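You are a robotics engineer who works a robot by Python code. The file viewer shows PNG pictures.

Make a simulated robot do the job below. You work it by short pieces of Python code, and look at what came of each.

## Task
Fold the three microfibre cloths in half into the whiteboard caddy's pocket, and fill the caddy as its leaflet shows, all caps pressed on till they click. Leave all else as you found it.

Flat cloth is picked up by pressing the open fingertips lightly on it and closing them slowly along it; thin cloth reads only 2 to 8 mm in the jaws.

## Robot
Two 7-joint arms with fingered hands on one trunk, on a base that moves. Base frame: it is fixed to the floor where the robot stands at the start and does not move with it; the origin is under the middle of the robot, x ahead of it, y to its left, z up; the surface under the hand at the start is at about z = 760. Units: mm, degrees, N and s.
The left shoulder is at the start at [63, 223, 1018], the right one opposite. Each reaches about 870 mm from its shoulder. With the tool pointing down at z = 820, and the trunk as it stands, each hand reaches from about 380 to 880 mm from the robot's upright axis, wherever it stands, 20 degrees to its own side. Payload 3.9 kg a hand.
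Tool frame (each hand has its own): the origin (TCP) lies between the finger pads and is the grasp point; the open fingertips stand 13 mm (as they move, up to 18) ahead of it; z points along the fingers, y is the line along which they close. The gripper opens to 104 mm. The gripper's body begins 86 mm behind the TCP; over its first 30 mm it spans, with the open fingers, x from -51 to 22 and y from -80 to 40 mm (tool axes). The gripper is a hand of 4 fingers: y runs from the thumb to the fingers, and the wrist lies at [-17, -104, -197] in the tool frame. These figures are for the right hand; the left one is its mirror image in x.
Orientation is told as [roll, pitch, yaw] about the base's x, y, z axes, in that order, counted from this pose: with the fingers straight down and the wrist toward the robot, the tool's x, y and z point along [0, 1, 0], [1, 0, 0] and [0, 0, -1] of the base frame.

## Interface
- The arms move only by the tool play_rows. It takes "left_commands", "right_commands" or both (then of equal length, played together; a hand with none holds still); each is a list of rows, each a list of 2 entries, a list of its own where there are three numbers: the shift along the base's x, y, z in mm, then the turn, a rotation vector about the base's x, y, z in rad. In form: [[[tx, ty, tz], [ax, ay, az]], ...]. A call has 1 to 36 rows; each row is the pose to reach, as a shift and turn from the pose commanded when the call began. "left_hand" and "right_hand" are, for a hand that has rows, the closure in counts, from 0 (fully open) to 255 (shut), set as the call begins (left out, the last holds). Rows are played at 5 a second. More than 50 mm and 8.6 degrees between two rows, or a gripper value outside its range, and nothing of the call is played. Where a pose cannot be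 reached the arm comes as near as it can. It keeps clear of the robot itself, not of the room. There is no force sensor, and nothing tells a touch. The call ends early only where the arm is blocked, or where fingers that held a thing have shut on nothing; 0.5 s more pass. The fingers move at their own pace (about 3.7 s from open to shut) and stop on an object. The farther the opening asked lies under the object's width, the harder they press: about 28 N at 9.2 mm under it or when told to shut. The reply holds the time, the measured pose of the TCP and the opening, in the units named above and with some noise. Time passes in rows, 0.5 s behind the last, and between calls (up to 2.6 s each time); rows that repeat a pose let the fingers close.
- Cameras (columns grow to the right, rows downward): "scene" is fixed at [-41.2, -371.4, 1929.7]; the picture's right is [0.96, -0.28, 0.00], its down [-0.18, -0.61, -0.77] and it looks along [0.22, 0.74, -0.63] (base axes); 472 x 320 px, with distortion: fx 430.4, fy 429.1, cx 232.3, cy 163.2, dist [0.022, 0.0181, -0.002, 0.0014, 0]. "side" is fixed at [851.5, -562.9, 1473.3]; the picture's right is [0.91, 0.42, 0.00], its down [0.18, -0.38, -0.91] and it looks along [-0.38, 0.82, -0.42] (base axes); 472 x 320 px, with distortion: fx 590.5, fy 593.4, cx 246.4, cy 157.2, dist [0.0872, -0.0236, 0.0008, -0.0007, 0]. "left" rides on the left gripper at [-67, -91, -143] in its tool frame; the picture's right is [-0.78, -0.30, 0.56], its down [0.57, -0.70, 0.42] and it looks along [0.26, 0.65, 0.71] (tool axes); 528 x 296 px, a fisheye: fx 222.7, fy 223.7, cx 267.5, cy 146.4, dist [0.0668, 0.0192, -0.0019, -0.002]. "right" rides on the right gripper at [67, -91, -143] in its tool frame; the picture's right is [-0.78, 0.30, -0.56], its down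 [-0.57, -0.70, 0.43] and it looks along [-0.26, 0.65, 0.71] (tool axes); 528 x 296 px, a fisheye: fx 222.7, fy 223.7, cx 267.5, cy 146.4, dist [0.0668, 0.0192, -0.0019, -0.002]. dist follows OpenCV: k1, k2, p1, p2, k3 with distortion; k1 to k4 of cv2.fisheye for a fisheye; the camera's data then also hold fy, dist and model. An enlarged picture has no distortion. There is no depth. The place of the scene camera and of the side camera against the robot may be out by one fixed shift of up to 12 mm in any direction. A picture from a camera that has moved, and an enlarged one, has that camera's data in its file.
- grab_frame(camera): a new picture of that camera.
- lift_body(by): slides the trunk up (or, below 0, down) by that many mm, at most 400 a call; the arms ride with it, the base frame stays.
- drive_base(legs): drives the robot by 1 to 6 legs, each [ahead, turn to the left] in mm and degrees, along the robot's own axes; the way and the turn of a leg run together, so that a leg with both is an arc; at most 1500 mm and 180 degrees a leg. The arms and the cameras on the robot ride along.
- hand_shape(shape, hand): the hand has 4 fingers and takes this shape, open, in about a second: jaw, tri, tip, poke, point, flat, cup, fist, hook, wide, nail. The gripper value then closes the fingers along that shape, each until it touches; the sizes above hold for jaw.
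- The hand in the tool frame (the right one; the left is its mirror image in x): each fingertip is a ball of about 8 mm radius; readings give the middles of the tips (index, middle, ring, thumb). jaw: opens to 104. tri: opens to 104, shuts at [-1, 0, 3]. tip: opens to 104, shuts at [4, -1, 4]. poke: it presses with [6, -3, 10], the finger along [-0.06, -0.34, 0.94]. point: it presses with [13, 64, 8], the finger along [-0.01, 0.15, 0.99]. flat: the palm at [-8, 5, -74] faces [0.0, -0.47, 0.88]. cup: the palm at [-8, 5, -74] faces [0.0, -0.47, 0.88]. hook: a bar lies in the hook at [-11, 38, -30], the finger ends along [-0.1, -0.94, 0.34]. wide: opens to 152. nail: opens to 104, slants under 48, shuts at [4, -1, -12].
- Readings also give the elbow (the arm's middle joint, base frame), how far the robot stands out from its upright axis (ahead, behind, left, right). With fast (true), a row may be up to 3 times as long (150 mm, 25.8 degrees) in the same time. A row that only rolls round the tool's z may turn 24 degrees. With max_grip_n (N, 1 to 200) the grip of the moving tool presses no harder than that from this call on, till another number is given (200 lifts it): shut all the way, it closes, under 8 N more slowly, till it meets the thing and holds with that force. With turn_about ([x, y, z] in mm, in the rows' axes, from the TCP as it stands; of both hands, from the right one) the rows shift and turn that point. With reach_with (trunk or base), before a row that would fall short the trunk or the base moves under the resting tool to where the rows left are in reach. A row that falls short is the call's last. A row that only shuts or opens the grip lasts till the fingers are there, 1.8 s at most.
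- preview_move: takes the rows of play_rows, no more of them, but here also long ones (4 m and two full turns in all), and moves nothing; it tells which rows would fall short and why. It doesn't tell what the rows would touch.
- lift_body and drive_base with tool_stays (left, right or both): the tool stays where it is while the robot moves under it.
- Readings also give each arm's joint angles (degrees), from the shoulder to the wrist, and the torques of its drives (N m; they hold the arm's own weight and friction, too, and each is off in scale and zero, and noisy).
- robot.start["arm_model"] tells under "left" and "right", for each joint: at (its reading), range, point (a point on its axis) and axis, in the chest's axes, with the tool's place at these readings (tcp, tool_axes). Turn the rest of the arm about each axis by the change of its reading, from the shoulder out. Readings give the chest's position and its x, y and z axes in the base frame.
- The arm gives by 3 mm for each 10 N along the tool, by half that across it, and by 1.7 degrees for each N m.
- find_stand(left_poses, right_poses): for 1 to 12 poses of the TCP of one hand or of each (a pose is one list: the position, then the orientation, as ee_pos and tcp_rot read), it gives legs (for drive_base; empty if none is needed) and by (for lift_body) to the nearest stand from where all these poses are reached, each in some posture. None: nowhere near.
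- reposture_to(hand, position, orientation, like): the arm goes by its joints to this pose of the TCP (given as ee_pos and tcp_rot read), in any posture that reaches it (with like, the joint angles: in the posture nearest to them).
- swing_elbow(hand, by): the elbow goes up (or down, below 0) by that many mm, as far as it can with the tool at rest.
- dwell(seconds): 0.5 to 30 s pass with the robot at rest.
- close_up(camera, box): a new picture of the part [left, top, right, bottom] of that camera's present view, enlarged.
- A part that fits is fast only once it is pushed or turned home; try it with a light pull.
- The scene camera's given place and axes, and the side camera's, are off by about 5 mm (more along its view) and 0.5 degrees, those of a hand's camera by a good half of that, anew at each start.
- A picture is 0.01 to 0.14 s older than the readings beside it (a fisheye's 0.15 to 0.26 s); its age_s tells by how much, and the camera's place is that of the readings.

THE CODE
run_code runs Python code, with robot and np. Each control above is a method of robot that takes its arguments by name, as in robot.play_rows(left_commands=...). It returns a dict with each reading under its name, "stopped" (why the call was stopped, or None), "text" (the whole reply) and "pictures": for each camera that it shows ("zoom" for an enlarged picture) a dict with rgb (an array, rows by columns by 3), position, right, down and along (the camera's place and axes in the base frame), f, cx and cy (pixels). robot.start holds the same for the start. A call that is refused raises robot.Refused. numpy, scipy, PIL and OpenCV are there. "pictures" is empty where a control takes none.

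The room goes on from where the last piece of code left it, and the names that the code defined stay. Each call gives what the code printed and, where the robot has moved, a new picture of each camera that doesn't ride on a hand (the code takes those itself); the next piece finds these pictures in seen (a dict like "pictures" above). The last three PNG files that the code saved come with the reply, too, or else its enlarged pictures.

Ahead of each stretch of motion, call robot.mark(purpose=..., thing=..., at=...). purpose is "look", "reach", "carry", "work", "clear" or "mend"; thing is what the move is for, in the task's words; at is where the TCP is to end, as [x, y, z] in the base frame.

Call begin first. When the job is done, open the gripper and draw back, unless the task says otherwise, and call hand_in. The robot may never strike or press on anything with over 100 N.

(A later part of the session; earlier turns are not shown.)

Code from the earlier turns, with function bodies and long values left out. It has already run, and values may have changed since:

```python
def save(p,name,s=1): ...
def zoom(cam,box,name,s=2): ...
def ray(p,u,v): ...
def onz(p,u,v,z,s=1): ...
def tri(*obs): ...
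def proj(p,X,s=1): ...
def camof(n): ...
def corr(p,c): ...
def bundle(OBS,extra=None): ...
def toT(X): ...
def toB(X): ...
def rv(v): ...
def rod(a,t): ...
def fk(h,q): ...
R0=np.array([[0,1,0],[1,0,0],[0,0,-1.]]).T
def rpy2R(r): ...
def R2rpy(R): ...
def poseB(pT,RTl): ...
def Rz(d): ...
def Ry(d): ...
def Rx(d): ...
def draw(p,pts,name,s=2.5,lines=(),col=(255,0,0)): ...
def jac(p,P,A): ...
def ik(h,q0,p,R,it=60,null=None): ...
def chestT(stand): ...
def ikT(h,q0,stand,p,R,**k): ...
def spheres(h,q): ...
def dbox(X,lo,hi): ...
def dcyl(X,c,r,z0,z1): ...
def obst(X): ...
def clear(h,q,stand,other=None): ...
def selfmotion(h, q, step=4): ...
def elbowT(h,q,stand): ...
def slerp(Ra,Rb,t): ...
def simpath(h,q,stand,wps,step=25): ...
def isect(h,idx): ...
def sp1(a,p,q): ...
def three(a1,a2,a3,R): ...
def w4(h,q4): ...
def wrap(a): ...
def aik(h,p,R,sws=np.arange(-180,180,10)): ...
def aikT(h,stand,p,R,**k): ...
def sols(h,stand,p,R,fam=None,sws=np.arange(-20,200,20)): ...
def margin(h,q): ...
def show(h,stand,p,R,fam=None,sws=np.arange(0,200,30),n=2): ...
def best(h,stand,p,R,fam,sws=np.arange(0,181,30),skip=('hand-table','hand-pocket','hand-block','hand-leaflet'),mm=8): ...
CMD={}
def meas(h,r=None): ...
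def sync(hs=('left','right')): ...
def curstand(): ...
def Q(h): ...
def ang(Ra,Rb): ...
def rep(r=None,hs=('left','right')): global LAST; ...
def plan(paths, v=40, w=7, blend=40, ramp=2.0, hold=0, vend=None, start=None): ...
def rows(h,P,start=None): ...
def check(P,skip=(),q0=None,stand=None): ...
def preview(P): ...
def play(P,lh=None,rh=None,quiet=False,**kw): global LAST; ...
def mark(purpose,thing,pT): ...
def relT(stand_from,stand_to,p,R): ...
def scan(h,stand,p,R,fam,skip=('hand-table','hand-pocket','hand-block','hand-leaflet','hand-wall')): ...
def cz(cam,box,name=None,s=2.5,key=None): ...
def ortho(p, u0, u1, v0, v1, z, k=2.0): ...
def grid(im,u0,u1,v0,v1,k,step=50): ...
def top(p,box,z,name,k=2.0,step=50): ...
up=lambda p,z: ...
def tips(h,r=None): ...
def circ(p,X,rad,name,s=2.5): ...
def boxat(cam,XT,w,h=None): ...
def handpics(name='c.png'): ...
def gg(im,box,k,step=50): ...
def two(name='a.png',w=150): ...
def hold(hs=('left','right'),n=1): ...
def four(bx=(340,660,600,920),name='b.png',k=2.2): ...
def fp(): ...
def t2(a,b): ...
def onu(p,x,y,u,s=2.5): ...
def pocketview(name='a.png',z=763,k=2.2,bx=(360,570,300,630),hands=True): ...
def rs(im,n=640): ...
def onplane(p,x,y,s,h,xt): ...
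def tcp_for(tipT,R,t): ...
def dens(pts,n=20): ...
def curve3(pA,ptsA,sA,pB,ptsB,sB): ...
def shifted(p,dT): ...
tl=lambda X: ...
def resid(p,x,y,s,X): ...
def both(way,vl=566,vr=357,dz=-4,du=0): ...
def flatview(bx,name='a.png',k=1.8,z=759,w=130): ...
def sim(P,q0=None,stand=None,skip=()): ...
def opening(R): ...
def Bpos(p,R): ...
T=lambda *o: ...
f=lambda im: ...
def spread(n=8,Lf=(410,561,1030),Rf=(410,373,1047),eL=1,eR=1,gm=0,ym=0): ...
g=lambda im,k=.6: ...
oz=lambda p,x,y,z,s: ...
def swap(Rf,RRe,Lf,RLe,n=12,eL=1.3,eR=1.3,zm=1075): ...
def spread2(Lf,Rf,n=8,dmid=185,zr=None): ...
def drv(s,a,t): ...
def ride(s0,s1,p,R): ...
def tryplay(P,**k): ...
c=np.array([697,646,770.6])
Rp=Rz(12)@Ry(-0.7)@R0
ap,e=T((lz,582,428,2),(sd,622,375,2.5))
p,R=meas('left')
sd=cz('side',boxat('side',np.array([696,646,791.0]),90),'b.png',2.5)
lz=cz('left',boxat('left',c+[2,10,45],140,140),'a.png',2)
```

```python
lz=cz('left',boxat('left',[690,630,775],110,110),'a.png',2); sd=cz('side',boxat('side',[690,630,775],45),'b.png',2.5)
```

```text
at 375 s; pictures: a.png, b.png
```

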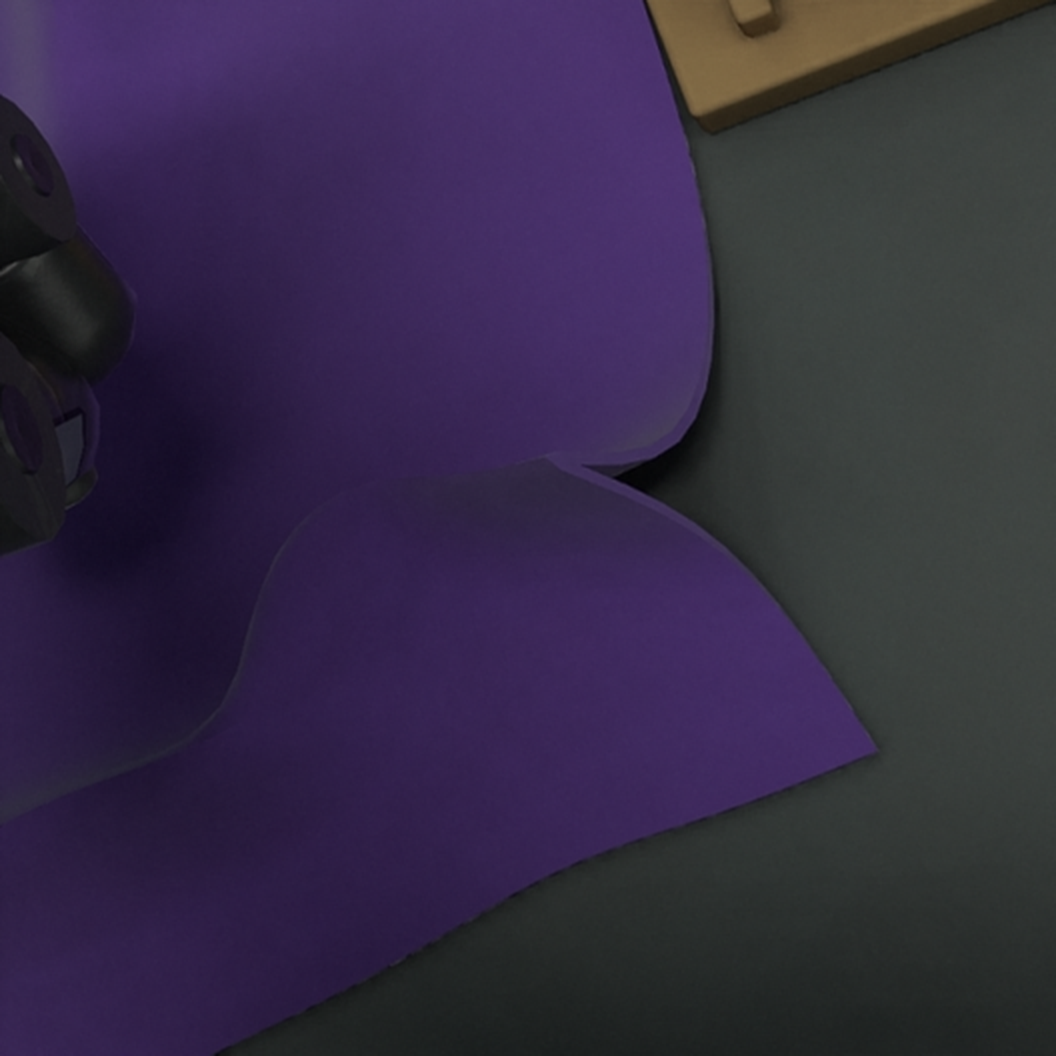

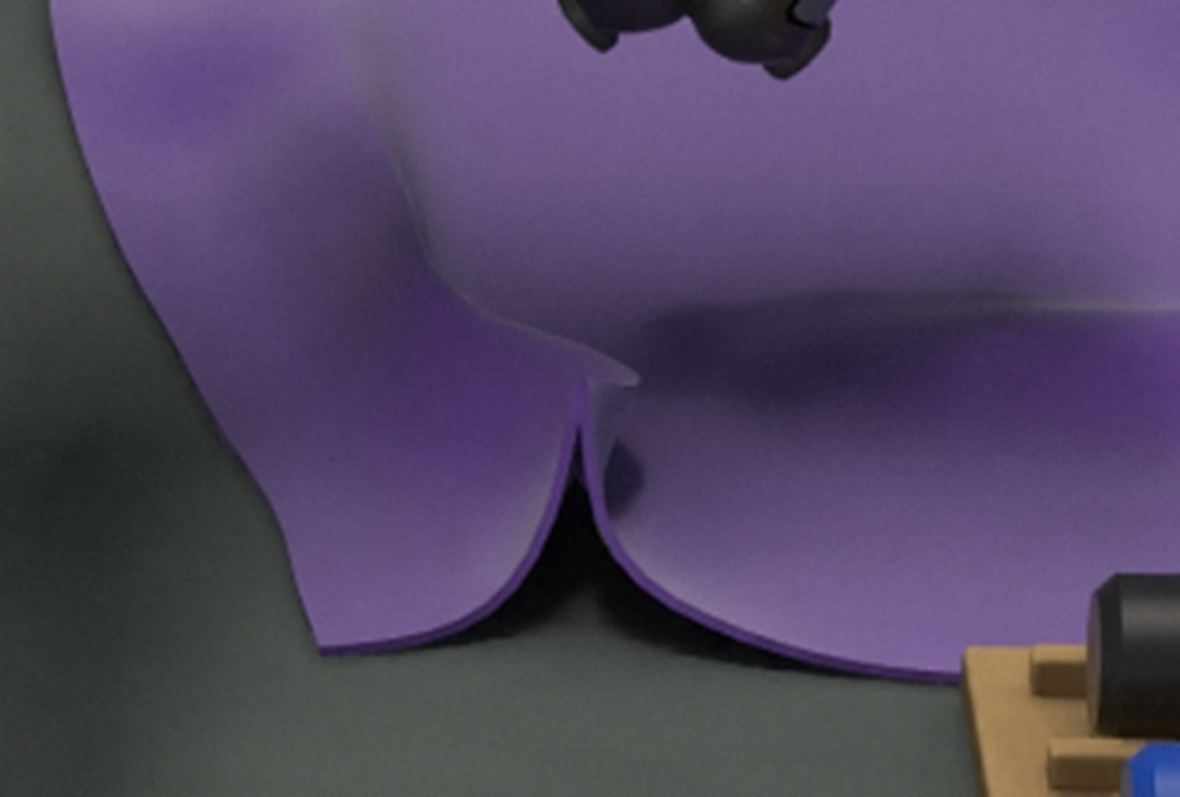

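```python
print('apex',T((lz,548,455,2),(sd,581,380,2.5)))
print(curve3(lz,[(548,455),(480,468),(400,478),(340,495),(290,540),(255,620),(225,700),(170,752)],2,sd,[(581,380),(610,384),(640,380),(600,352),(550,332),(480,308),(440,272),(415,215)],2.5))
print('corner',T((lz,878,750,2),(sd,321,654,2.5)))
print('rack corner',T((lz,700,117,2),(sd,963,648,2.5)))
```

```text
apex (array([687.8, 620.9, 781.3]), [0.2, 0.2])
[[685.2 619.1 787.4   0. ]
 [689.9 628.9 777.4   0. ]
 [693.5 639.1 772.5   0. ]
 [695.5 647.7 768.7   0. ]
 [694.3 656.6 764.1   0. ]
 [685.2 660.5 769.    0. ]
 [677.4 664.5 771.7   0. ]
 [672.8 669.3 777.1   0.5]]
corner (array([660.6, 605.5, 756.6]), [0.8, 0.8])
rack corner (array([726.2, 598.8, 761.8]), [0.7, 0.7])
at 375 s; pictures: none, as the robot has not moved
```

```python
Rp=Rz(-10)@Ry(-0.7)@R0; c=np.array([686,623,771.3])
mark('mend','purple cloth',c)
P=plan({'left':[(c+[0,2,38],Rp,8),(c,Rp,8)]},v=12,w=4,blend=12); check(P,skip=('hand-table',))
tryplay(P,lh=165); fp()
sd=cz('side',boxat('side',[690,630,775],60),'b.png',2.5); lz=cz('left',boxat('left',c,120,120),'a.png',2)
```

```text
sim left rows 14 err 0.1 margin 56 q [ 52.  43. -61.  77.  48. -46.  33.] el [ 256.  775. 1019.] [(62, 'hand-block', 13), (110, 'hand-pocket', 13), (116, 'elbow-disp', 6), (175, 'hand-wall', 0)]
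t 378.5 stopped: None stand [  -4.1  374.5    7.2 1132.4]
  NOTE ["left joints allow a turn about the tool's z of: [60.0, -90.0]"]
  left [686.5 623.  771.6] rpy [  0.2  -0.7 -10.1] err [0.5 0.  0.3] 0.2 w 36.2 q [ 52.  43. -61.  77.  47. -46.  33.] el [ 257.  774. 1020.] [(63, 'hand-block'), (74, 'hand-table')]
left [[-8.8, 25.4, 4.6], [10.8, 25.8, 4.8], [31.6, 26.4, 1.4], [-0.1, -26.3, 3.3]]
right [[9.2, 21.8, 3.9], [-11.2, 21.5, 3.8], [-31.9, 22.8, 0.2], [0.2, -22.7, 3.4]]
at 379 s; pictures: scene, side, b.png, a.png
```

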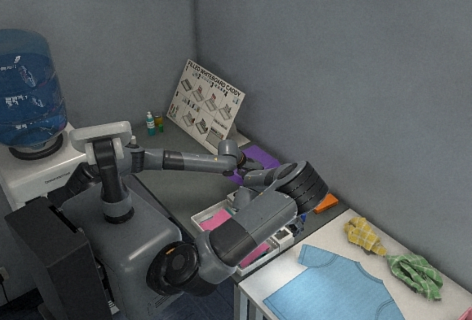

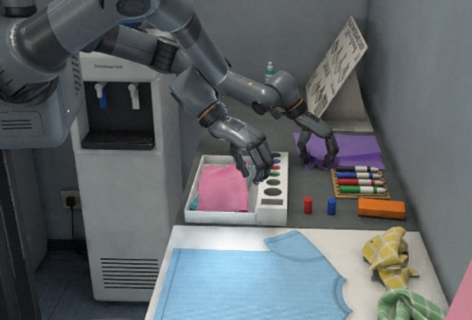

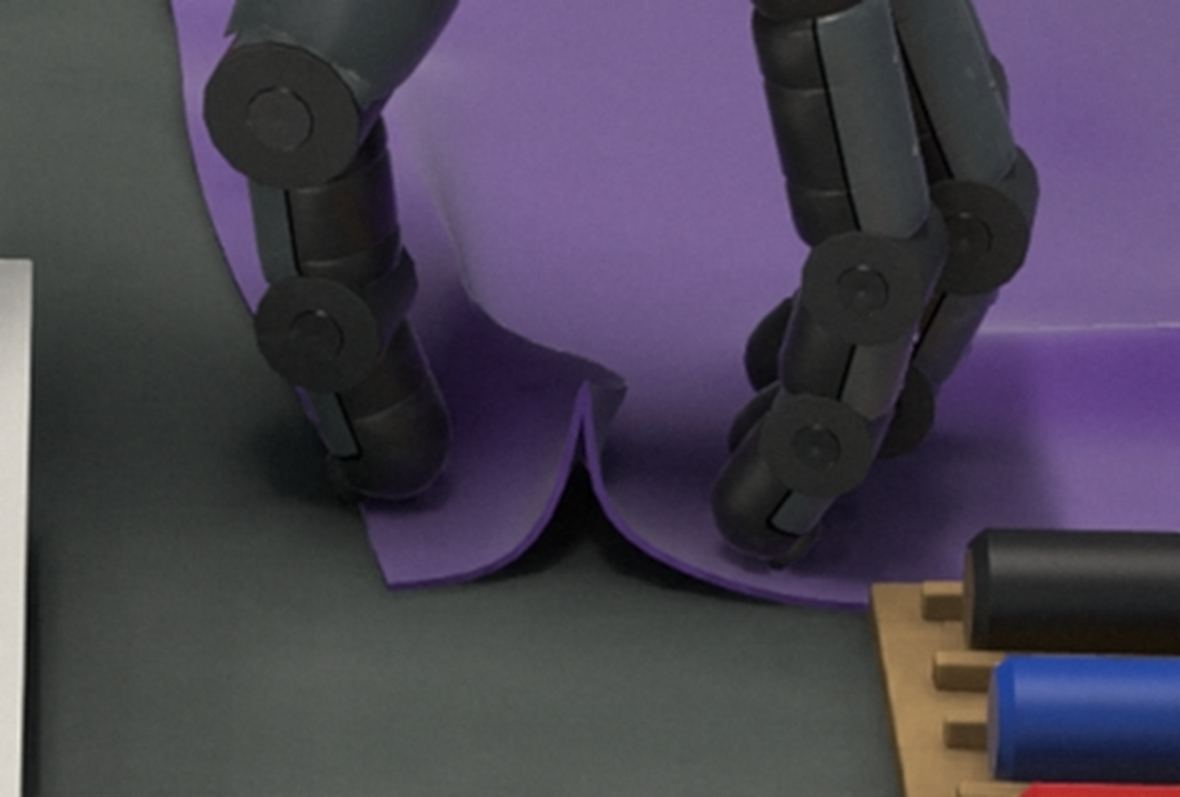

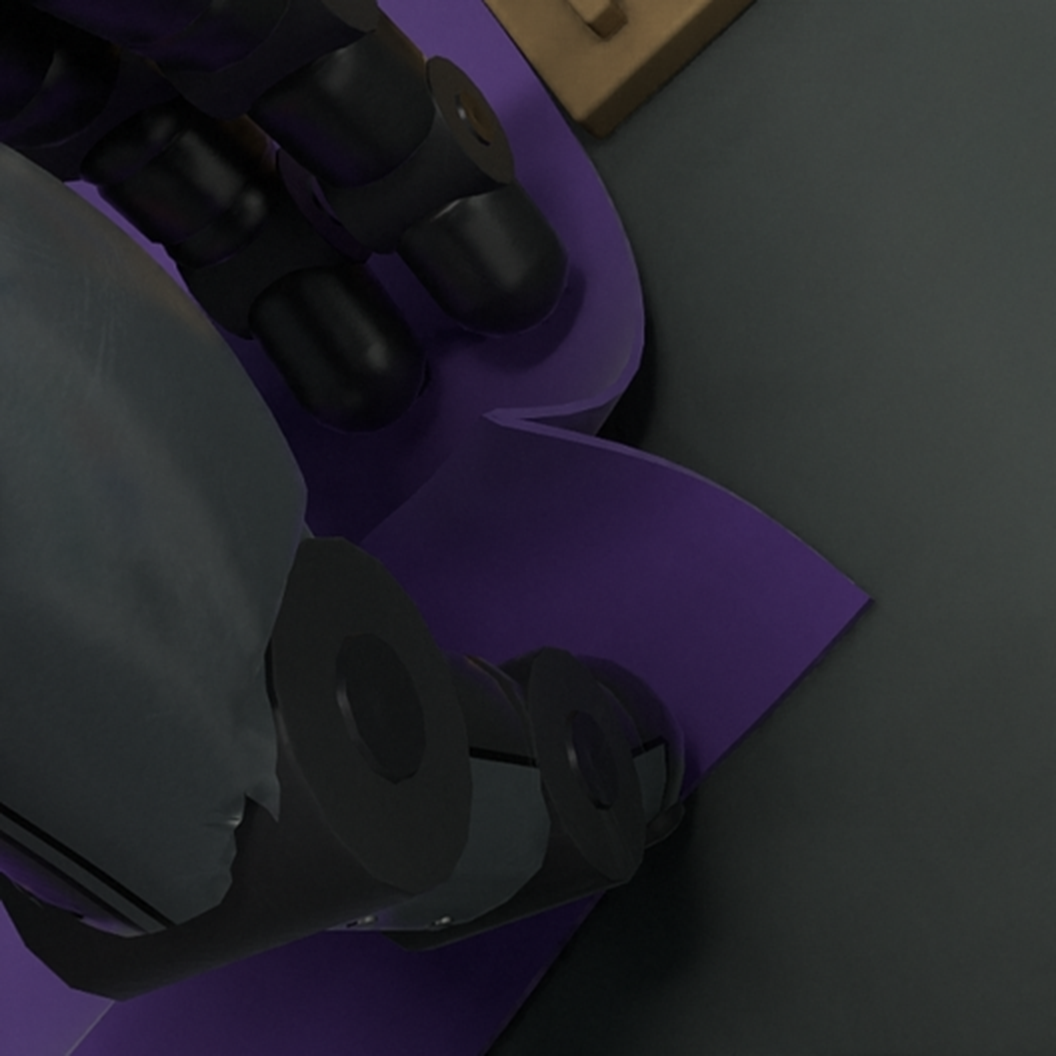

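```python
mark('reach','purple cloth',c)
tryplay({'left':[(c,Rp)]*2+[(c+[0,0,.5],Rp)]*2},lh=255,max_grip_n=14); fp()
mark('carry','purple cloth',c+[10,18,50])
tryplay(plan({'left':[(c+[10,18,50],Rp)]},v=11,w=5)); fp()
sd=cz('side',boxat('side',np.array([696,646,791.0]),90),'b.png',2.5); lz=cz('left',boxat('left',c+[10,18,50],140,140),'a.png',2)
```

```text
t 381.1 stopped: None stand [  -4.2  374.2    7.2 1132.4]
  NOTE ["left joints allow a turn about the tool's z of: [60.0, -90.0]"]
  left [686.9 622.3 773.1] rpy [  0.2  -0.9 -10.1] err [ 0.9 -0.7  1.3] 0.3 w 0.0 q [ 52.  43. -61.  77.  47. -46.  33.] el [ 257.  774. 1020.] [(64, 'hand-block'), (76, 'hand-table')]
left [[-7.0, 3.8, 4.2], [10.7, 1.8, 3.7], [28.6, 0.2, -0.2], [1.4, -11.2, 3.3]]
right [[9.2, 21.8, 3.9], [-11.2, 21.5, 3.8], [-31.9, 22.8, 0.2], [0.2, -22.7, 3.4]]
t 382.8 stopped: None stand [  -3.9  374.5    7.2 1132.4]
  NOTE ["left joints allow a turn about the tool's z of: [50.0, -100.0]"]
  left [696.3 640.7 820.9] rpy [  0.2  -0.7 -10. ] err [ 0.3 -0.3 -0.4] 0.2 w 0.0 q [ 55.  46. -58.  78.  53. -50.  30.] el [ 260.  784. 1042.] [(111, 'hand-block'), (119, 'elbow-disp')]
left [[-7.0, 3.4, 3.8], [11.6, 2.0, 4.5], [28.6, 0.2, -0.2], [1.4, -11.2, 3.3]]
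right [[9.2, 21.8, 3.9], [-11.2, 21.5, 3.8], [-31.9, 22.8, 0.2], [0.2, -22.7, 3.4]]
at 383 s; pictures: scene, side, b.png, a.png
```

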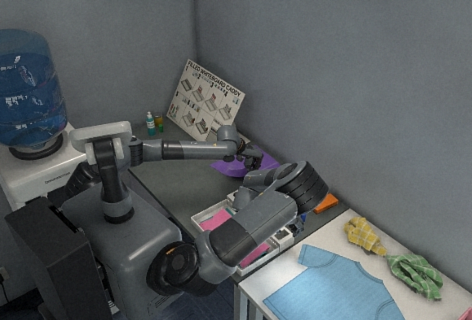

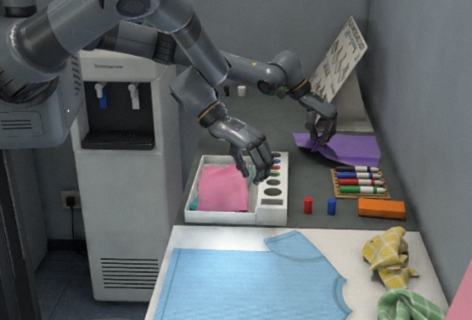

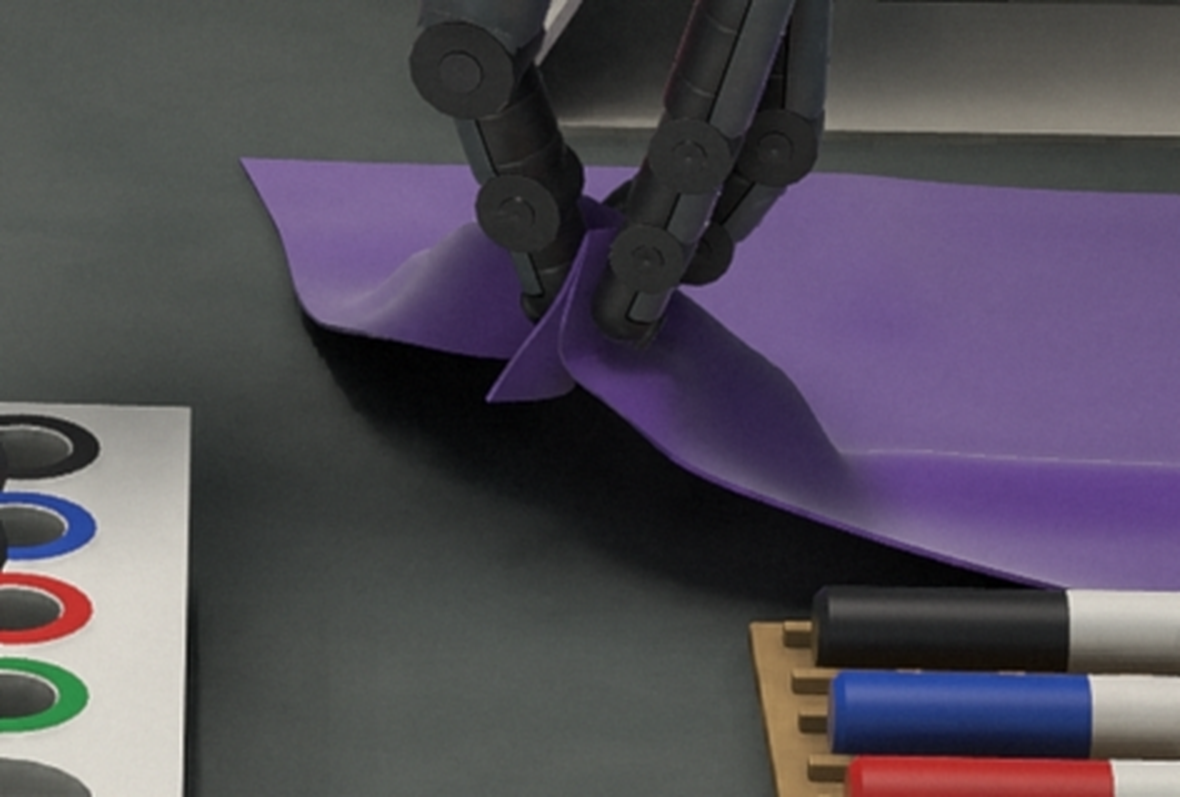

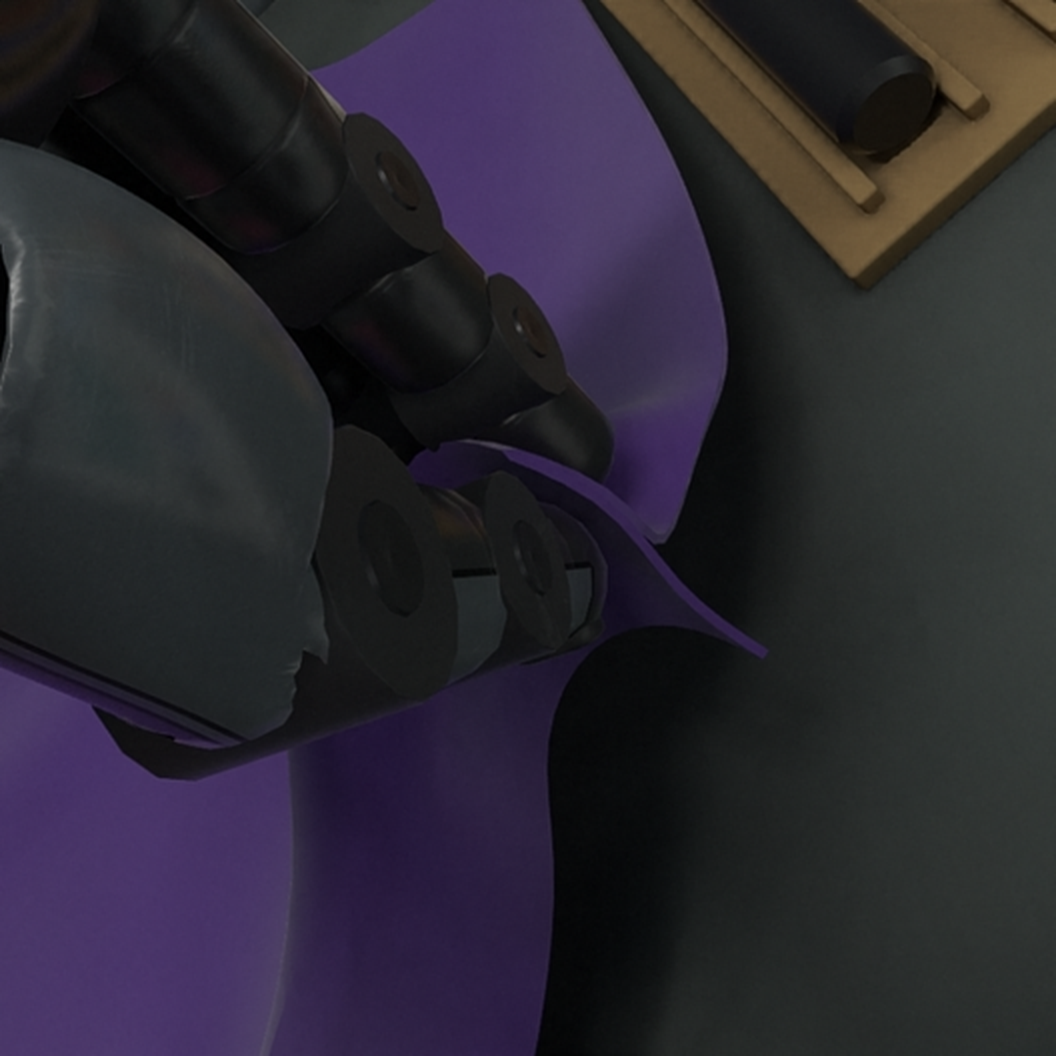

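```python
s1=curstand(); s2=drv(s1,-55,14); print(np.round(s2,1))
pLh,RLh=ride(s2,s1,(555,670,1115),Rz(3)@Ry(-17)@Rx(17)@R0); pRs,RRs=ride(s2,s1,(455,510,935),Rz(-44)@Ry(-10)@Rx(56)@R0); print(pLh,pRs)
Rc0=CMD['left'][1]; pR0,RR0=CMD['right']
W={'left':[((728,690,930),slerp(Rc0,RLh,.35)),((722,680,1070),slerp(Rc0,RLh,.7)),((700,620,1115),slerp(Rc0,RLh,.9)),(pLh,RLh)],
   'right':[(pR0+[0,10,10],slerp(RR0,RRs,.3)),(pR0+[0,35,25],slerp(RR0,RRs,.65)),(pR0+[0,65,33],slerp(RR0,RRs,.85)),(pRs,RRs)]}
P=plan(W,v=24,w=6,blend=45); check(P)
if preview(P):
    mark('carry','purple cloth',pLh); play(P,rh=155)
    mark('carry','purple cloth',(555,670,1115))
    r=robot.drive_base(legs=[[-55,14]]); LAST=r; sync(); rep(r)
```

```text
[ -57.1  361.1   21.2 1132.4]
[ 664.7  526.2 1115. ] [529.  395.2 935. ]
  sim left rows 20 err 0.1 margin 36 q [ 77.  49. -56. 104.  40. -79.  47.] el [ 295.  770. 1146.] [(118, 'cap-ofore', 19), (118, 'elbow-disp', 0), (120, 'hand-block', 0), (132, 'hand-table', 0)]
  sim right rows 20 err 0.1 margin 17 q [ 111.   34. -112.  119. -138.   97.   17.] el [ 382.  182. 1265.] [(118, 'fore-ocap', 19), (128, 'wrist-chest', 18), (150, 'cam-ocap', 17), (154, 'hand-pocket', 19)]
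  preview: every row is in reach
t 387.4 stopped: None stand [  -4.4  374.3    7.2 1131.7]
  NOTE ["left joints allow a turn about the tool's z of: [120.0, -130.0]", "right joints allow a turn about the tool's z of: [360.0, -60.0]"]
  left [ 664.5  526.1 1114.6] rpy [ 16.9 -17.1 -10.9] err [-0.3 -0.1 -0.4] 0.2 w 0.0 q [ 77.  49. -56. 104.  40. -79.  48.] el [ 295.  771. 1146.] [(117, 'cap-ofore'), (190, 'elbow-disp')]
  right [528.1 395.6 934.9] rpy [ 55.8  -9.9 -57.9] err [-0.9  0.4 -0.1] 0.2 w 39.7 q [ 111.   34. -111.  119. -138.   97.   16.] el [ 382.  179. 1264.] [(117, 'fore-ocap'), (128, 'wrist-chest')]
t 389.1 stopped: None stand [ -58.6  361.5   21.1 1131.8]
  left [ 554.4  669.7 1115. ] rpy [ 17.1 -16.9   2.9] err [0. 0. 0.] 0.0 w 0.0 q [ 77.  49. -56. 104.  40. -79.  47.] el [ 138.  817. 1147.] [(96, 'elbow-jug'), (119, 'cap-ofore')]
  right [453.5 509.  935.5] rpy [ 55.8 -10.  -43.9] err [0. 0. 0.] 0.0 w 39.7 q [ 111.   34. -111.  119. -138.   97.   16.] el [ 363.  264. 1264.] [(119, 'fore-ocap'), (128, 'wrist-chest')]
at 389 s; pictures: scene, side
```

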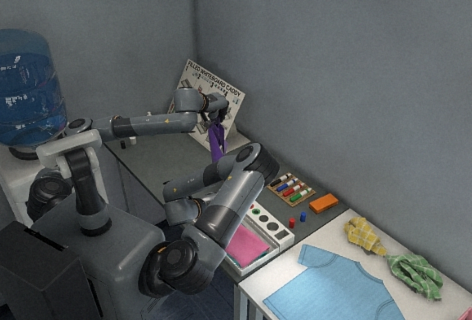

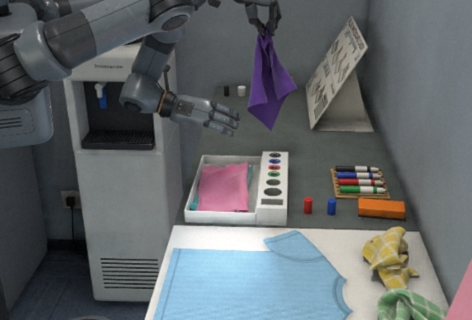

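```python
sd=cz('side',boxat('side',[540,640,950],260),'b.png',2.5)
l,rr=handpics('c.png')
```

```text
at 390 s; pictures: b.png, c.png
```

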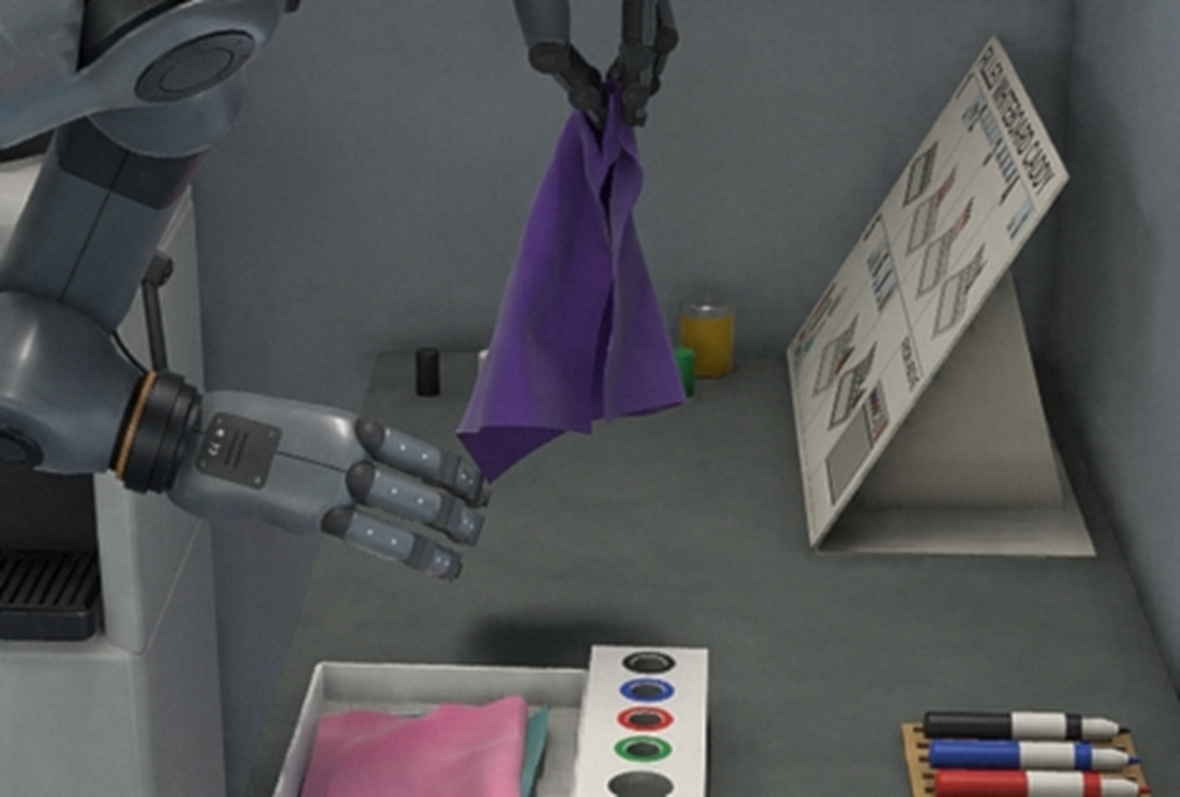

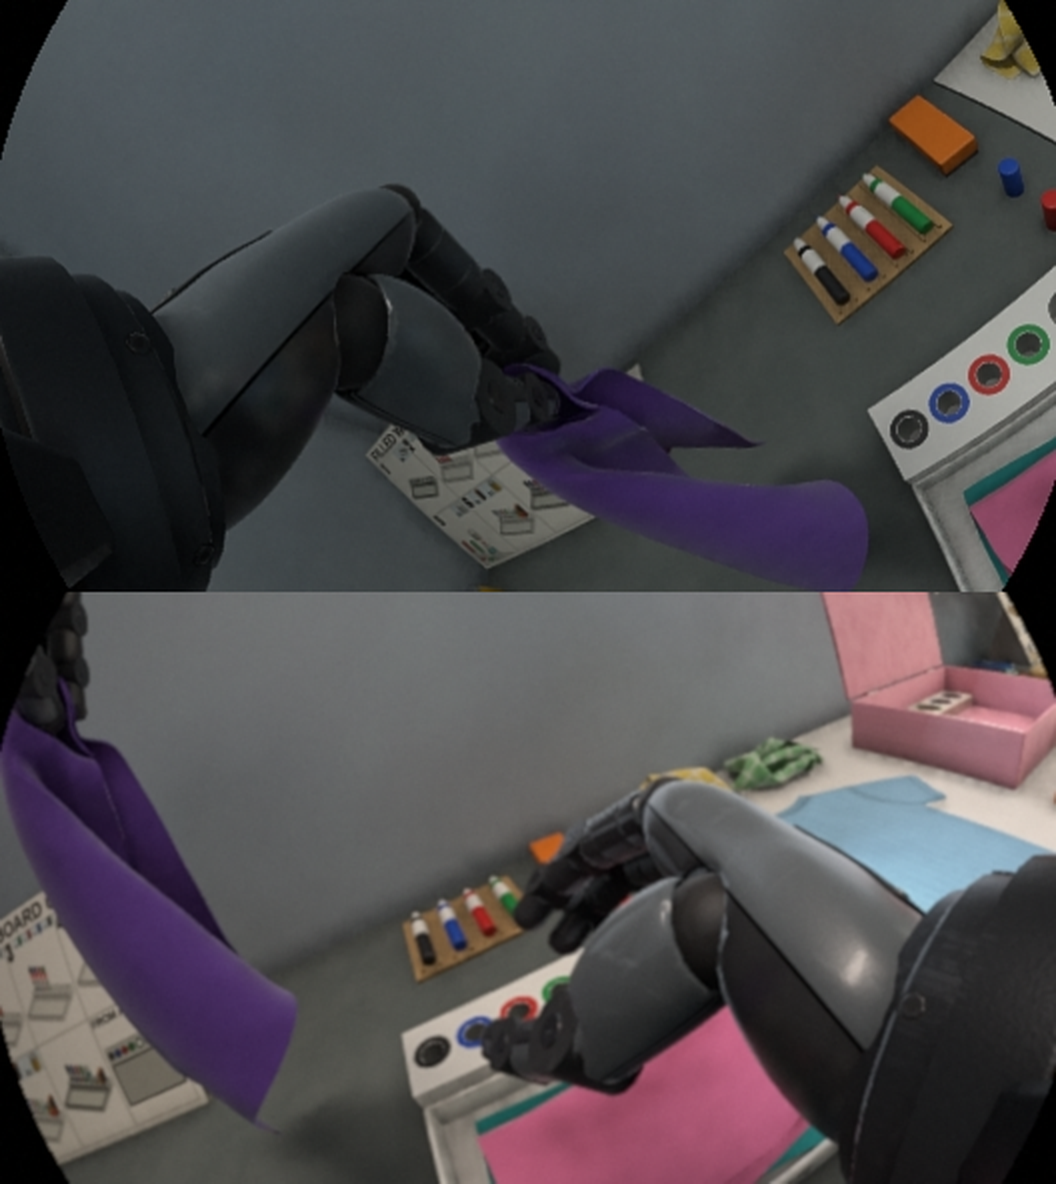

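```python
sd=cz('side',boxat('side',[545,670,930],150),'c.png',2.5)
lz=cz('left',[300,150,450,296],'a.png',2); rz=cz('right',[40,130,190,280],'b.png',2)
```

```text
at 393 s; pictures: c.png, a.png, b.png
```

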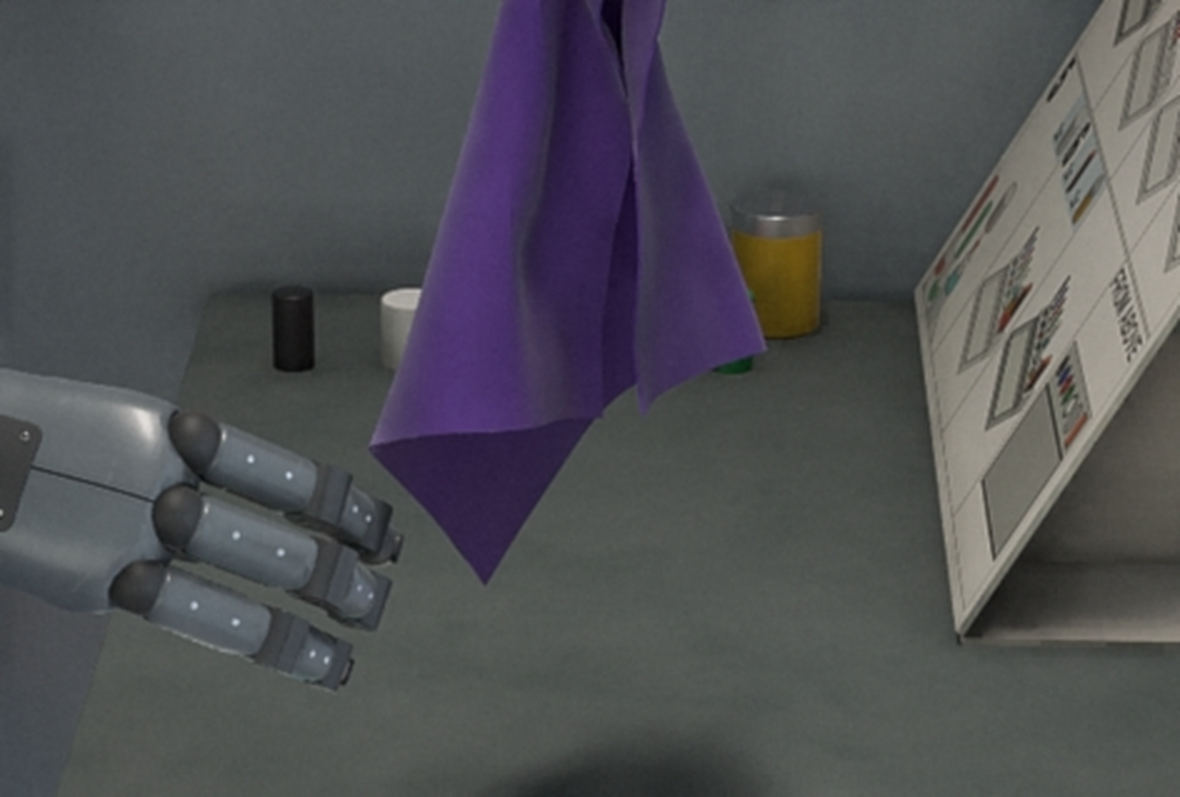

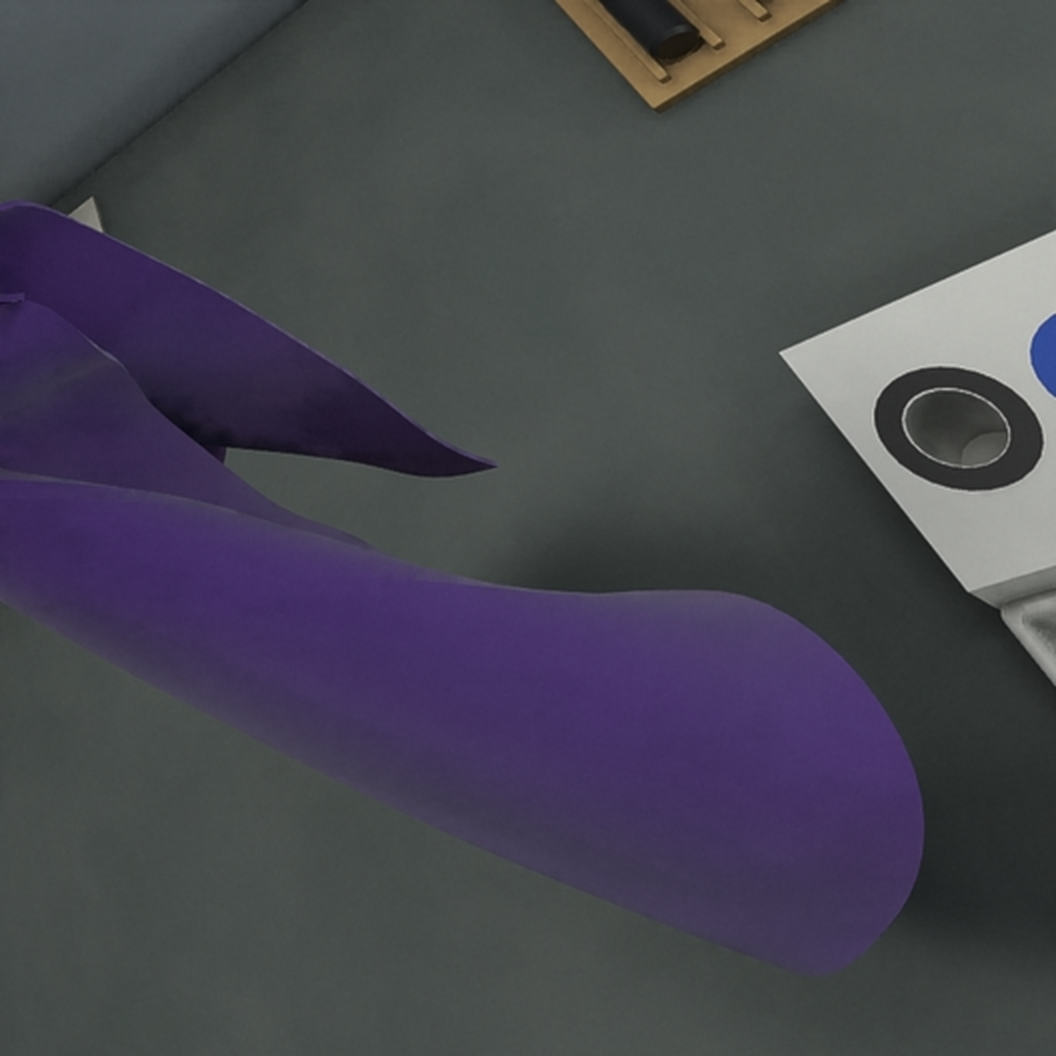

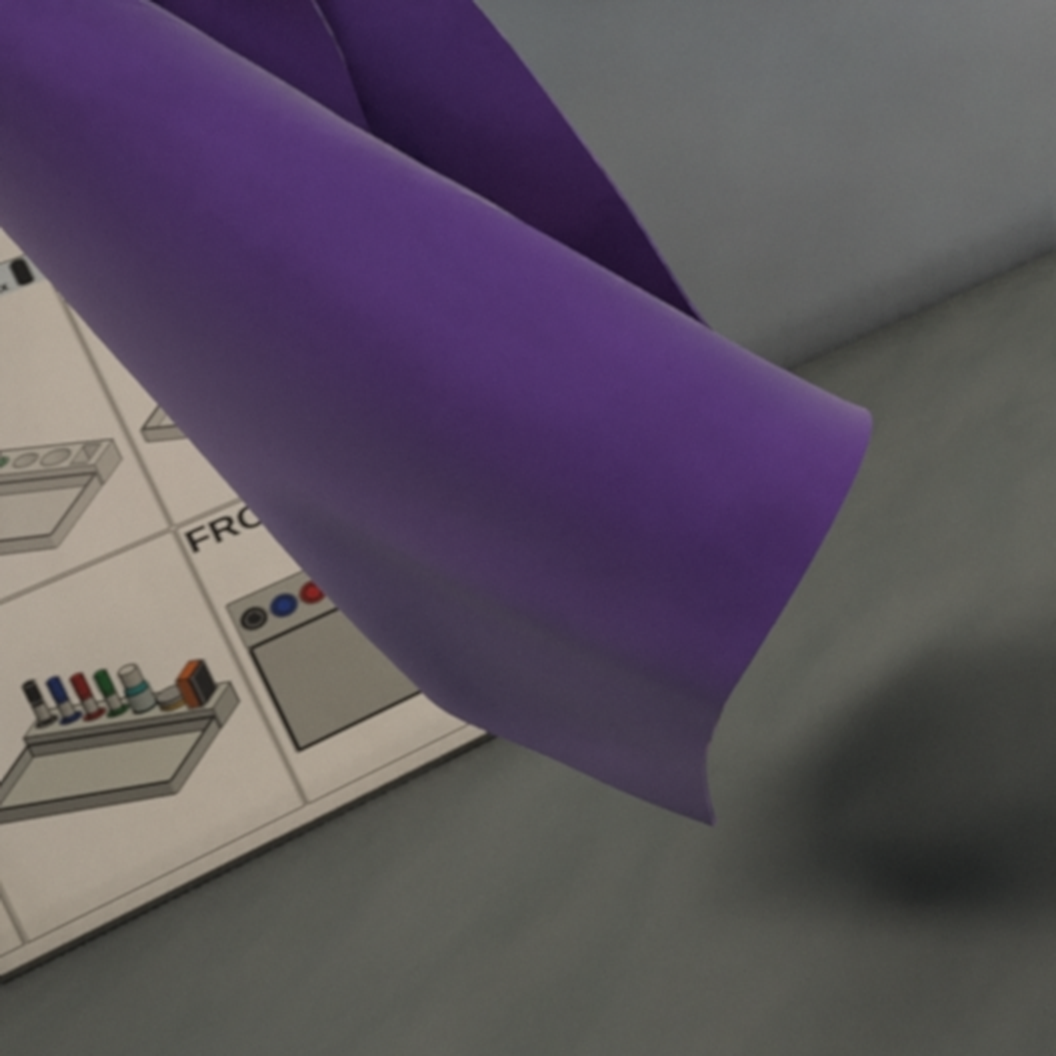

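```python
print('B',T((lz,497,466,2),(sd,644,414,2.5)))
print('C',T((rz,714,825,2),(sd,486,585,2.5)))
print('B bottom',curve3(lz,[(497,466),(450,477),(400,470),(340,458),(280,450),(228,447)],2,sd,[(644,414),(655,398),(700,376),(740,361),(765,348)],2.5))
print('B side',curve3(lz,[(497,466),(440,438),(380,392),(300,343),(200,283),(100,235)],2,sd,[(644,414),(637,370),(636,250),(636,150),(650,70),(662,20)],2.5))
print('fold',curve3(lz,[(600,593),(720,591),(800,630),(880,705),(922,810),(900,900),(840,970)],2,rz,[(800,373),(868,412),(868,440),(830,525),(780,610),(720,710),(705,765)],2))
print('fold',curve3(lz,[(600,593),(720,591),(800,630),(880,705),(922,810),(900,900),(840,970)],2,sd,[(602,417),(550,422),(490,430),(420,437),(371,446),(420,510),(486,585)],2.5))
```

```text
B (array([562.7, 662.6, 927. ]), [0.7, 0.7])
C (array([506.2, 712.1, 842. ]), [1.5, 1.5])
B bottom [[562.7 662.6 927.    0.7]
 [564.9 674.6 925.6   0. ]
 [570.8 685.1 927.2   0.1]
 [580.7 699.4 927.4   0.1]
 [591.5 716.7 925.8   0.1]
 [600.7 733.9 924.1   0.1]]
B side [[ 562.7  662.6  927.     0.7]
 [ 560.3  660.5  954.5    0.2]
 [ 559.9  655.7  983.8    0.1]
 [ 559.4  652.8 1014.8    0.2]
 [ 562.5  652.9 1042.6    0.1]
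 [ 567.   656.6 1064.8    0.1]]
fold [[547.8 674.2 874.4   0.1]
 [529.  639.6 908.3   0. ]
 [507.6 620.8 948.2   0. ]
 [492.6 614.5 959.4   0.1]
 [484.8 625.2 930.5   0.1]
 [475.9 638.2 922.8   0.1]
 [470.4 657.  910.2   0.1]]
fold [[530.4 655.8 926.4   0.1]
 [521.1 632.6 933.4   0.2]
 [511.1 624.1 934.9   0.1]
 [498.2 620.2 934.7   0.1]
 [484.7 625.2 930.9   0.1]
 [475.6 637.7 924.6   0.1]
 [469.9 654.5 917.3   0.2]]
at 393 s; pictures: none, as the robot has not moved
```

```python
pL=np.array([560,670,1110.]); RL=Rz(8)@Ry(-24)@Rx(-10)@R0
P=plan({'left':[(pL,RL)]},v=20,w=4); check(P)
mark('work','purple cloth',pL); play(P)
```

```text
sim left rows 9 err 0.1 margin 36 q [ 63.  54. -44. 107.  44. -60.  55.] el [  95.  843. 1102.] [(61, 'elbow-jug', 8), (90, 'elbow-disp', 8), (121, 'cap-ofore', 0), (137, 'cap-ocam', 3)]
t 395.3 stopped: None stand [ -57.6  361.3   21.1 1131.6]
  NOTE ["left joints allow a turn about the tool's z of: [130.0, -140.0]"]
  left [ 560.7  670.  1109.5] rpy [-10.2 -23.9   8. ] err [ 0.7  0.  -0.5] 0.2 w 0.0 q [ 63.  53. -44. 107.  44. -60.  55.] el [  97.  842. 1099.] [(62, 'elbow-jug'), (89, 'elbow-disp')]
at 395 s; pictures: scene, side
```

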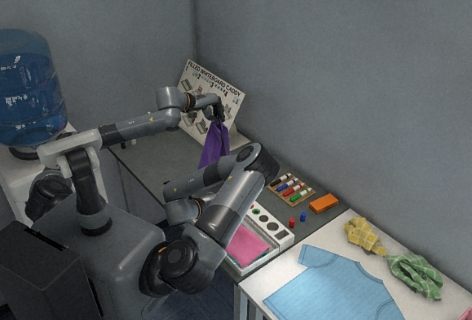

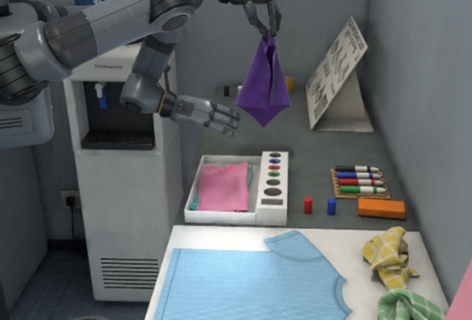

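```python
sd=cz('side',boxat('side',[545,670,930],150),'c.png',2.5)
lz=cz('left',boxat('left',[545,660,930],150,150),'a.png',2); rz=cz('right',[40,130,190,280],'b.png',2)
```

```text
at 396 s; pictures: c.png, a.png, b.png
```

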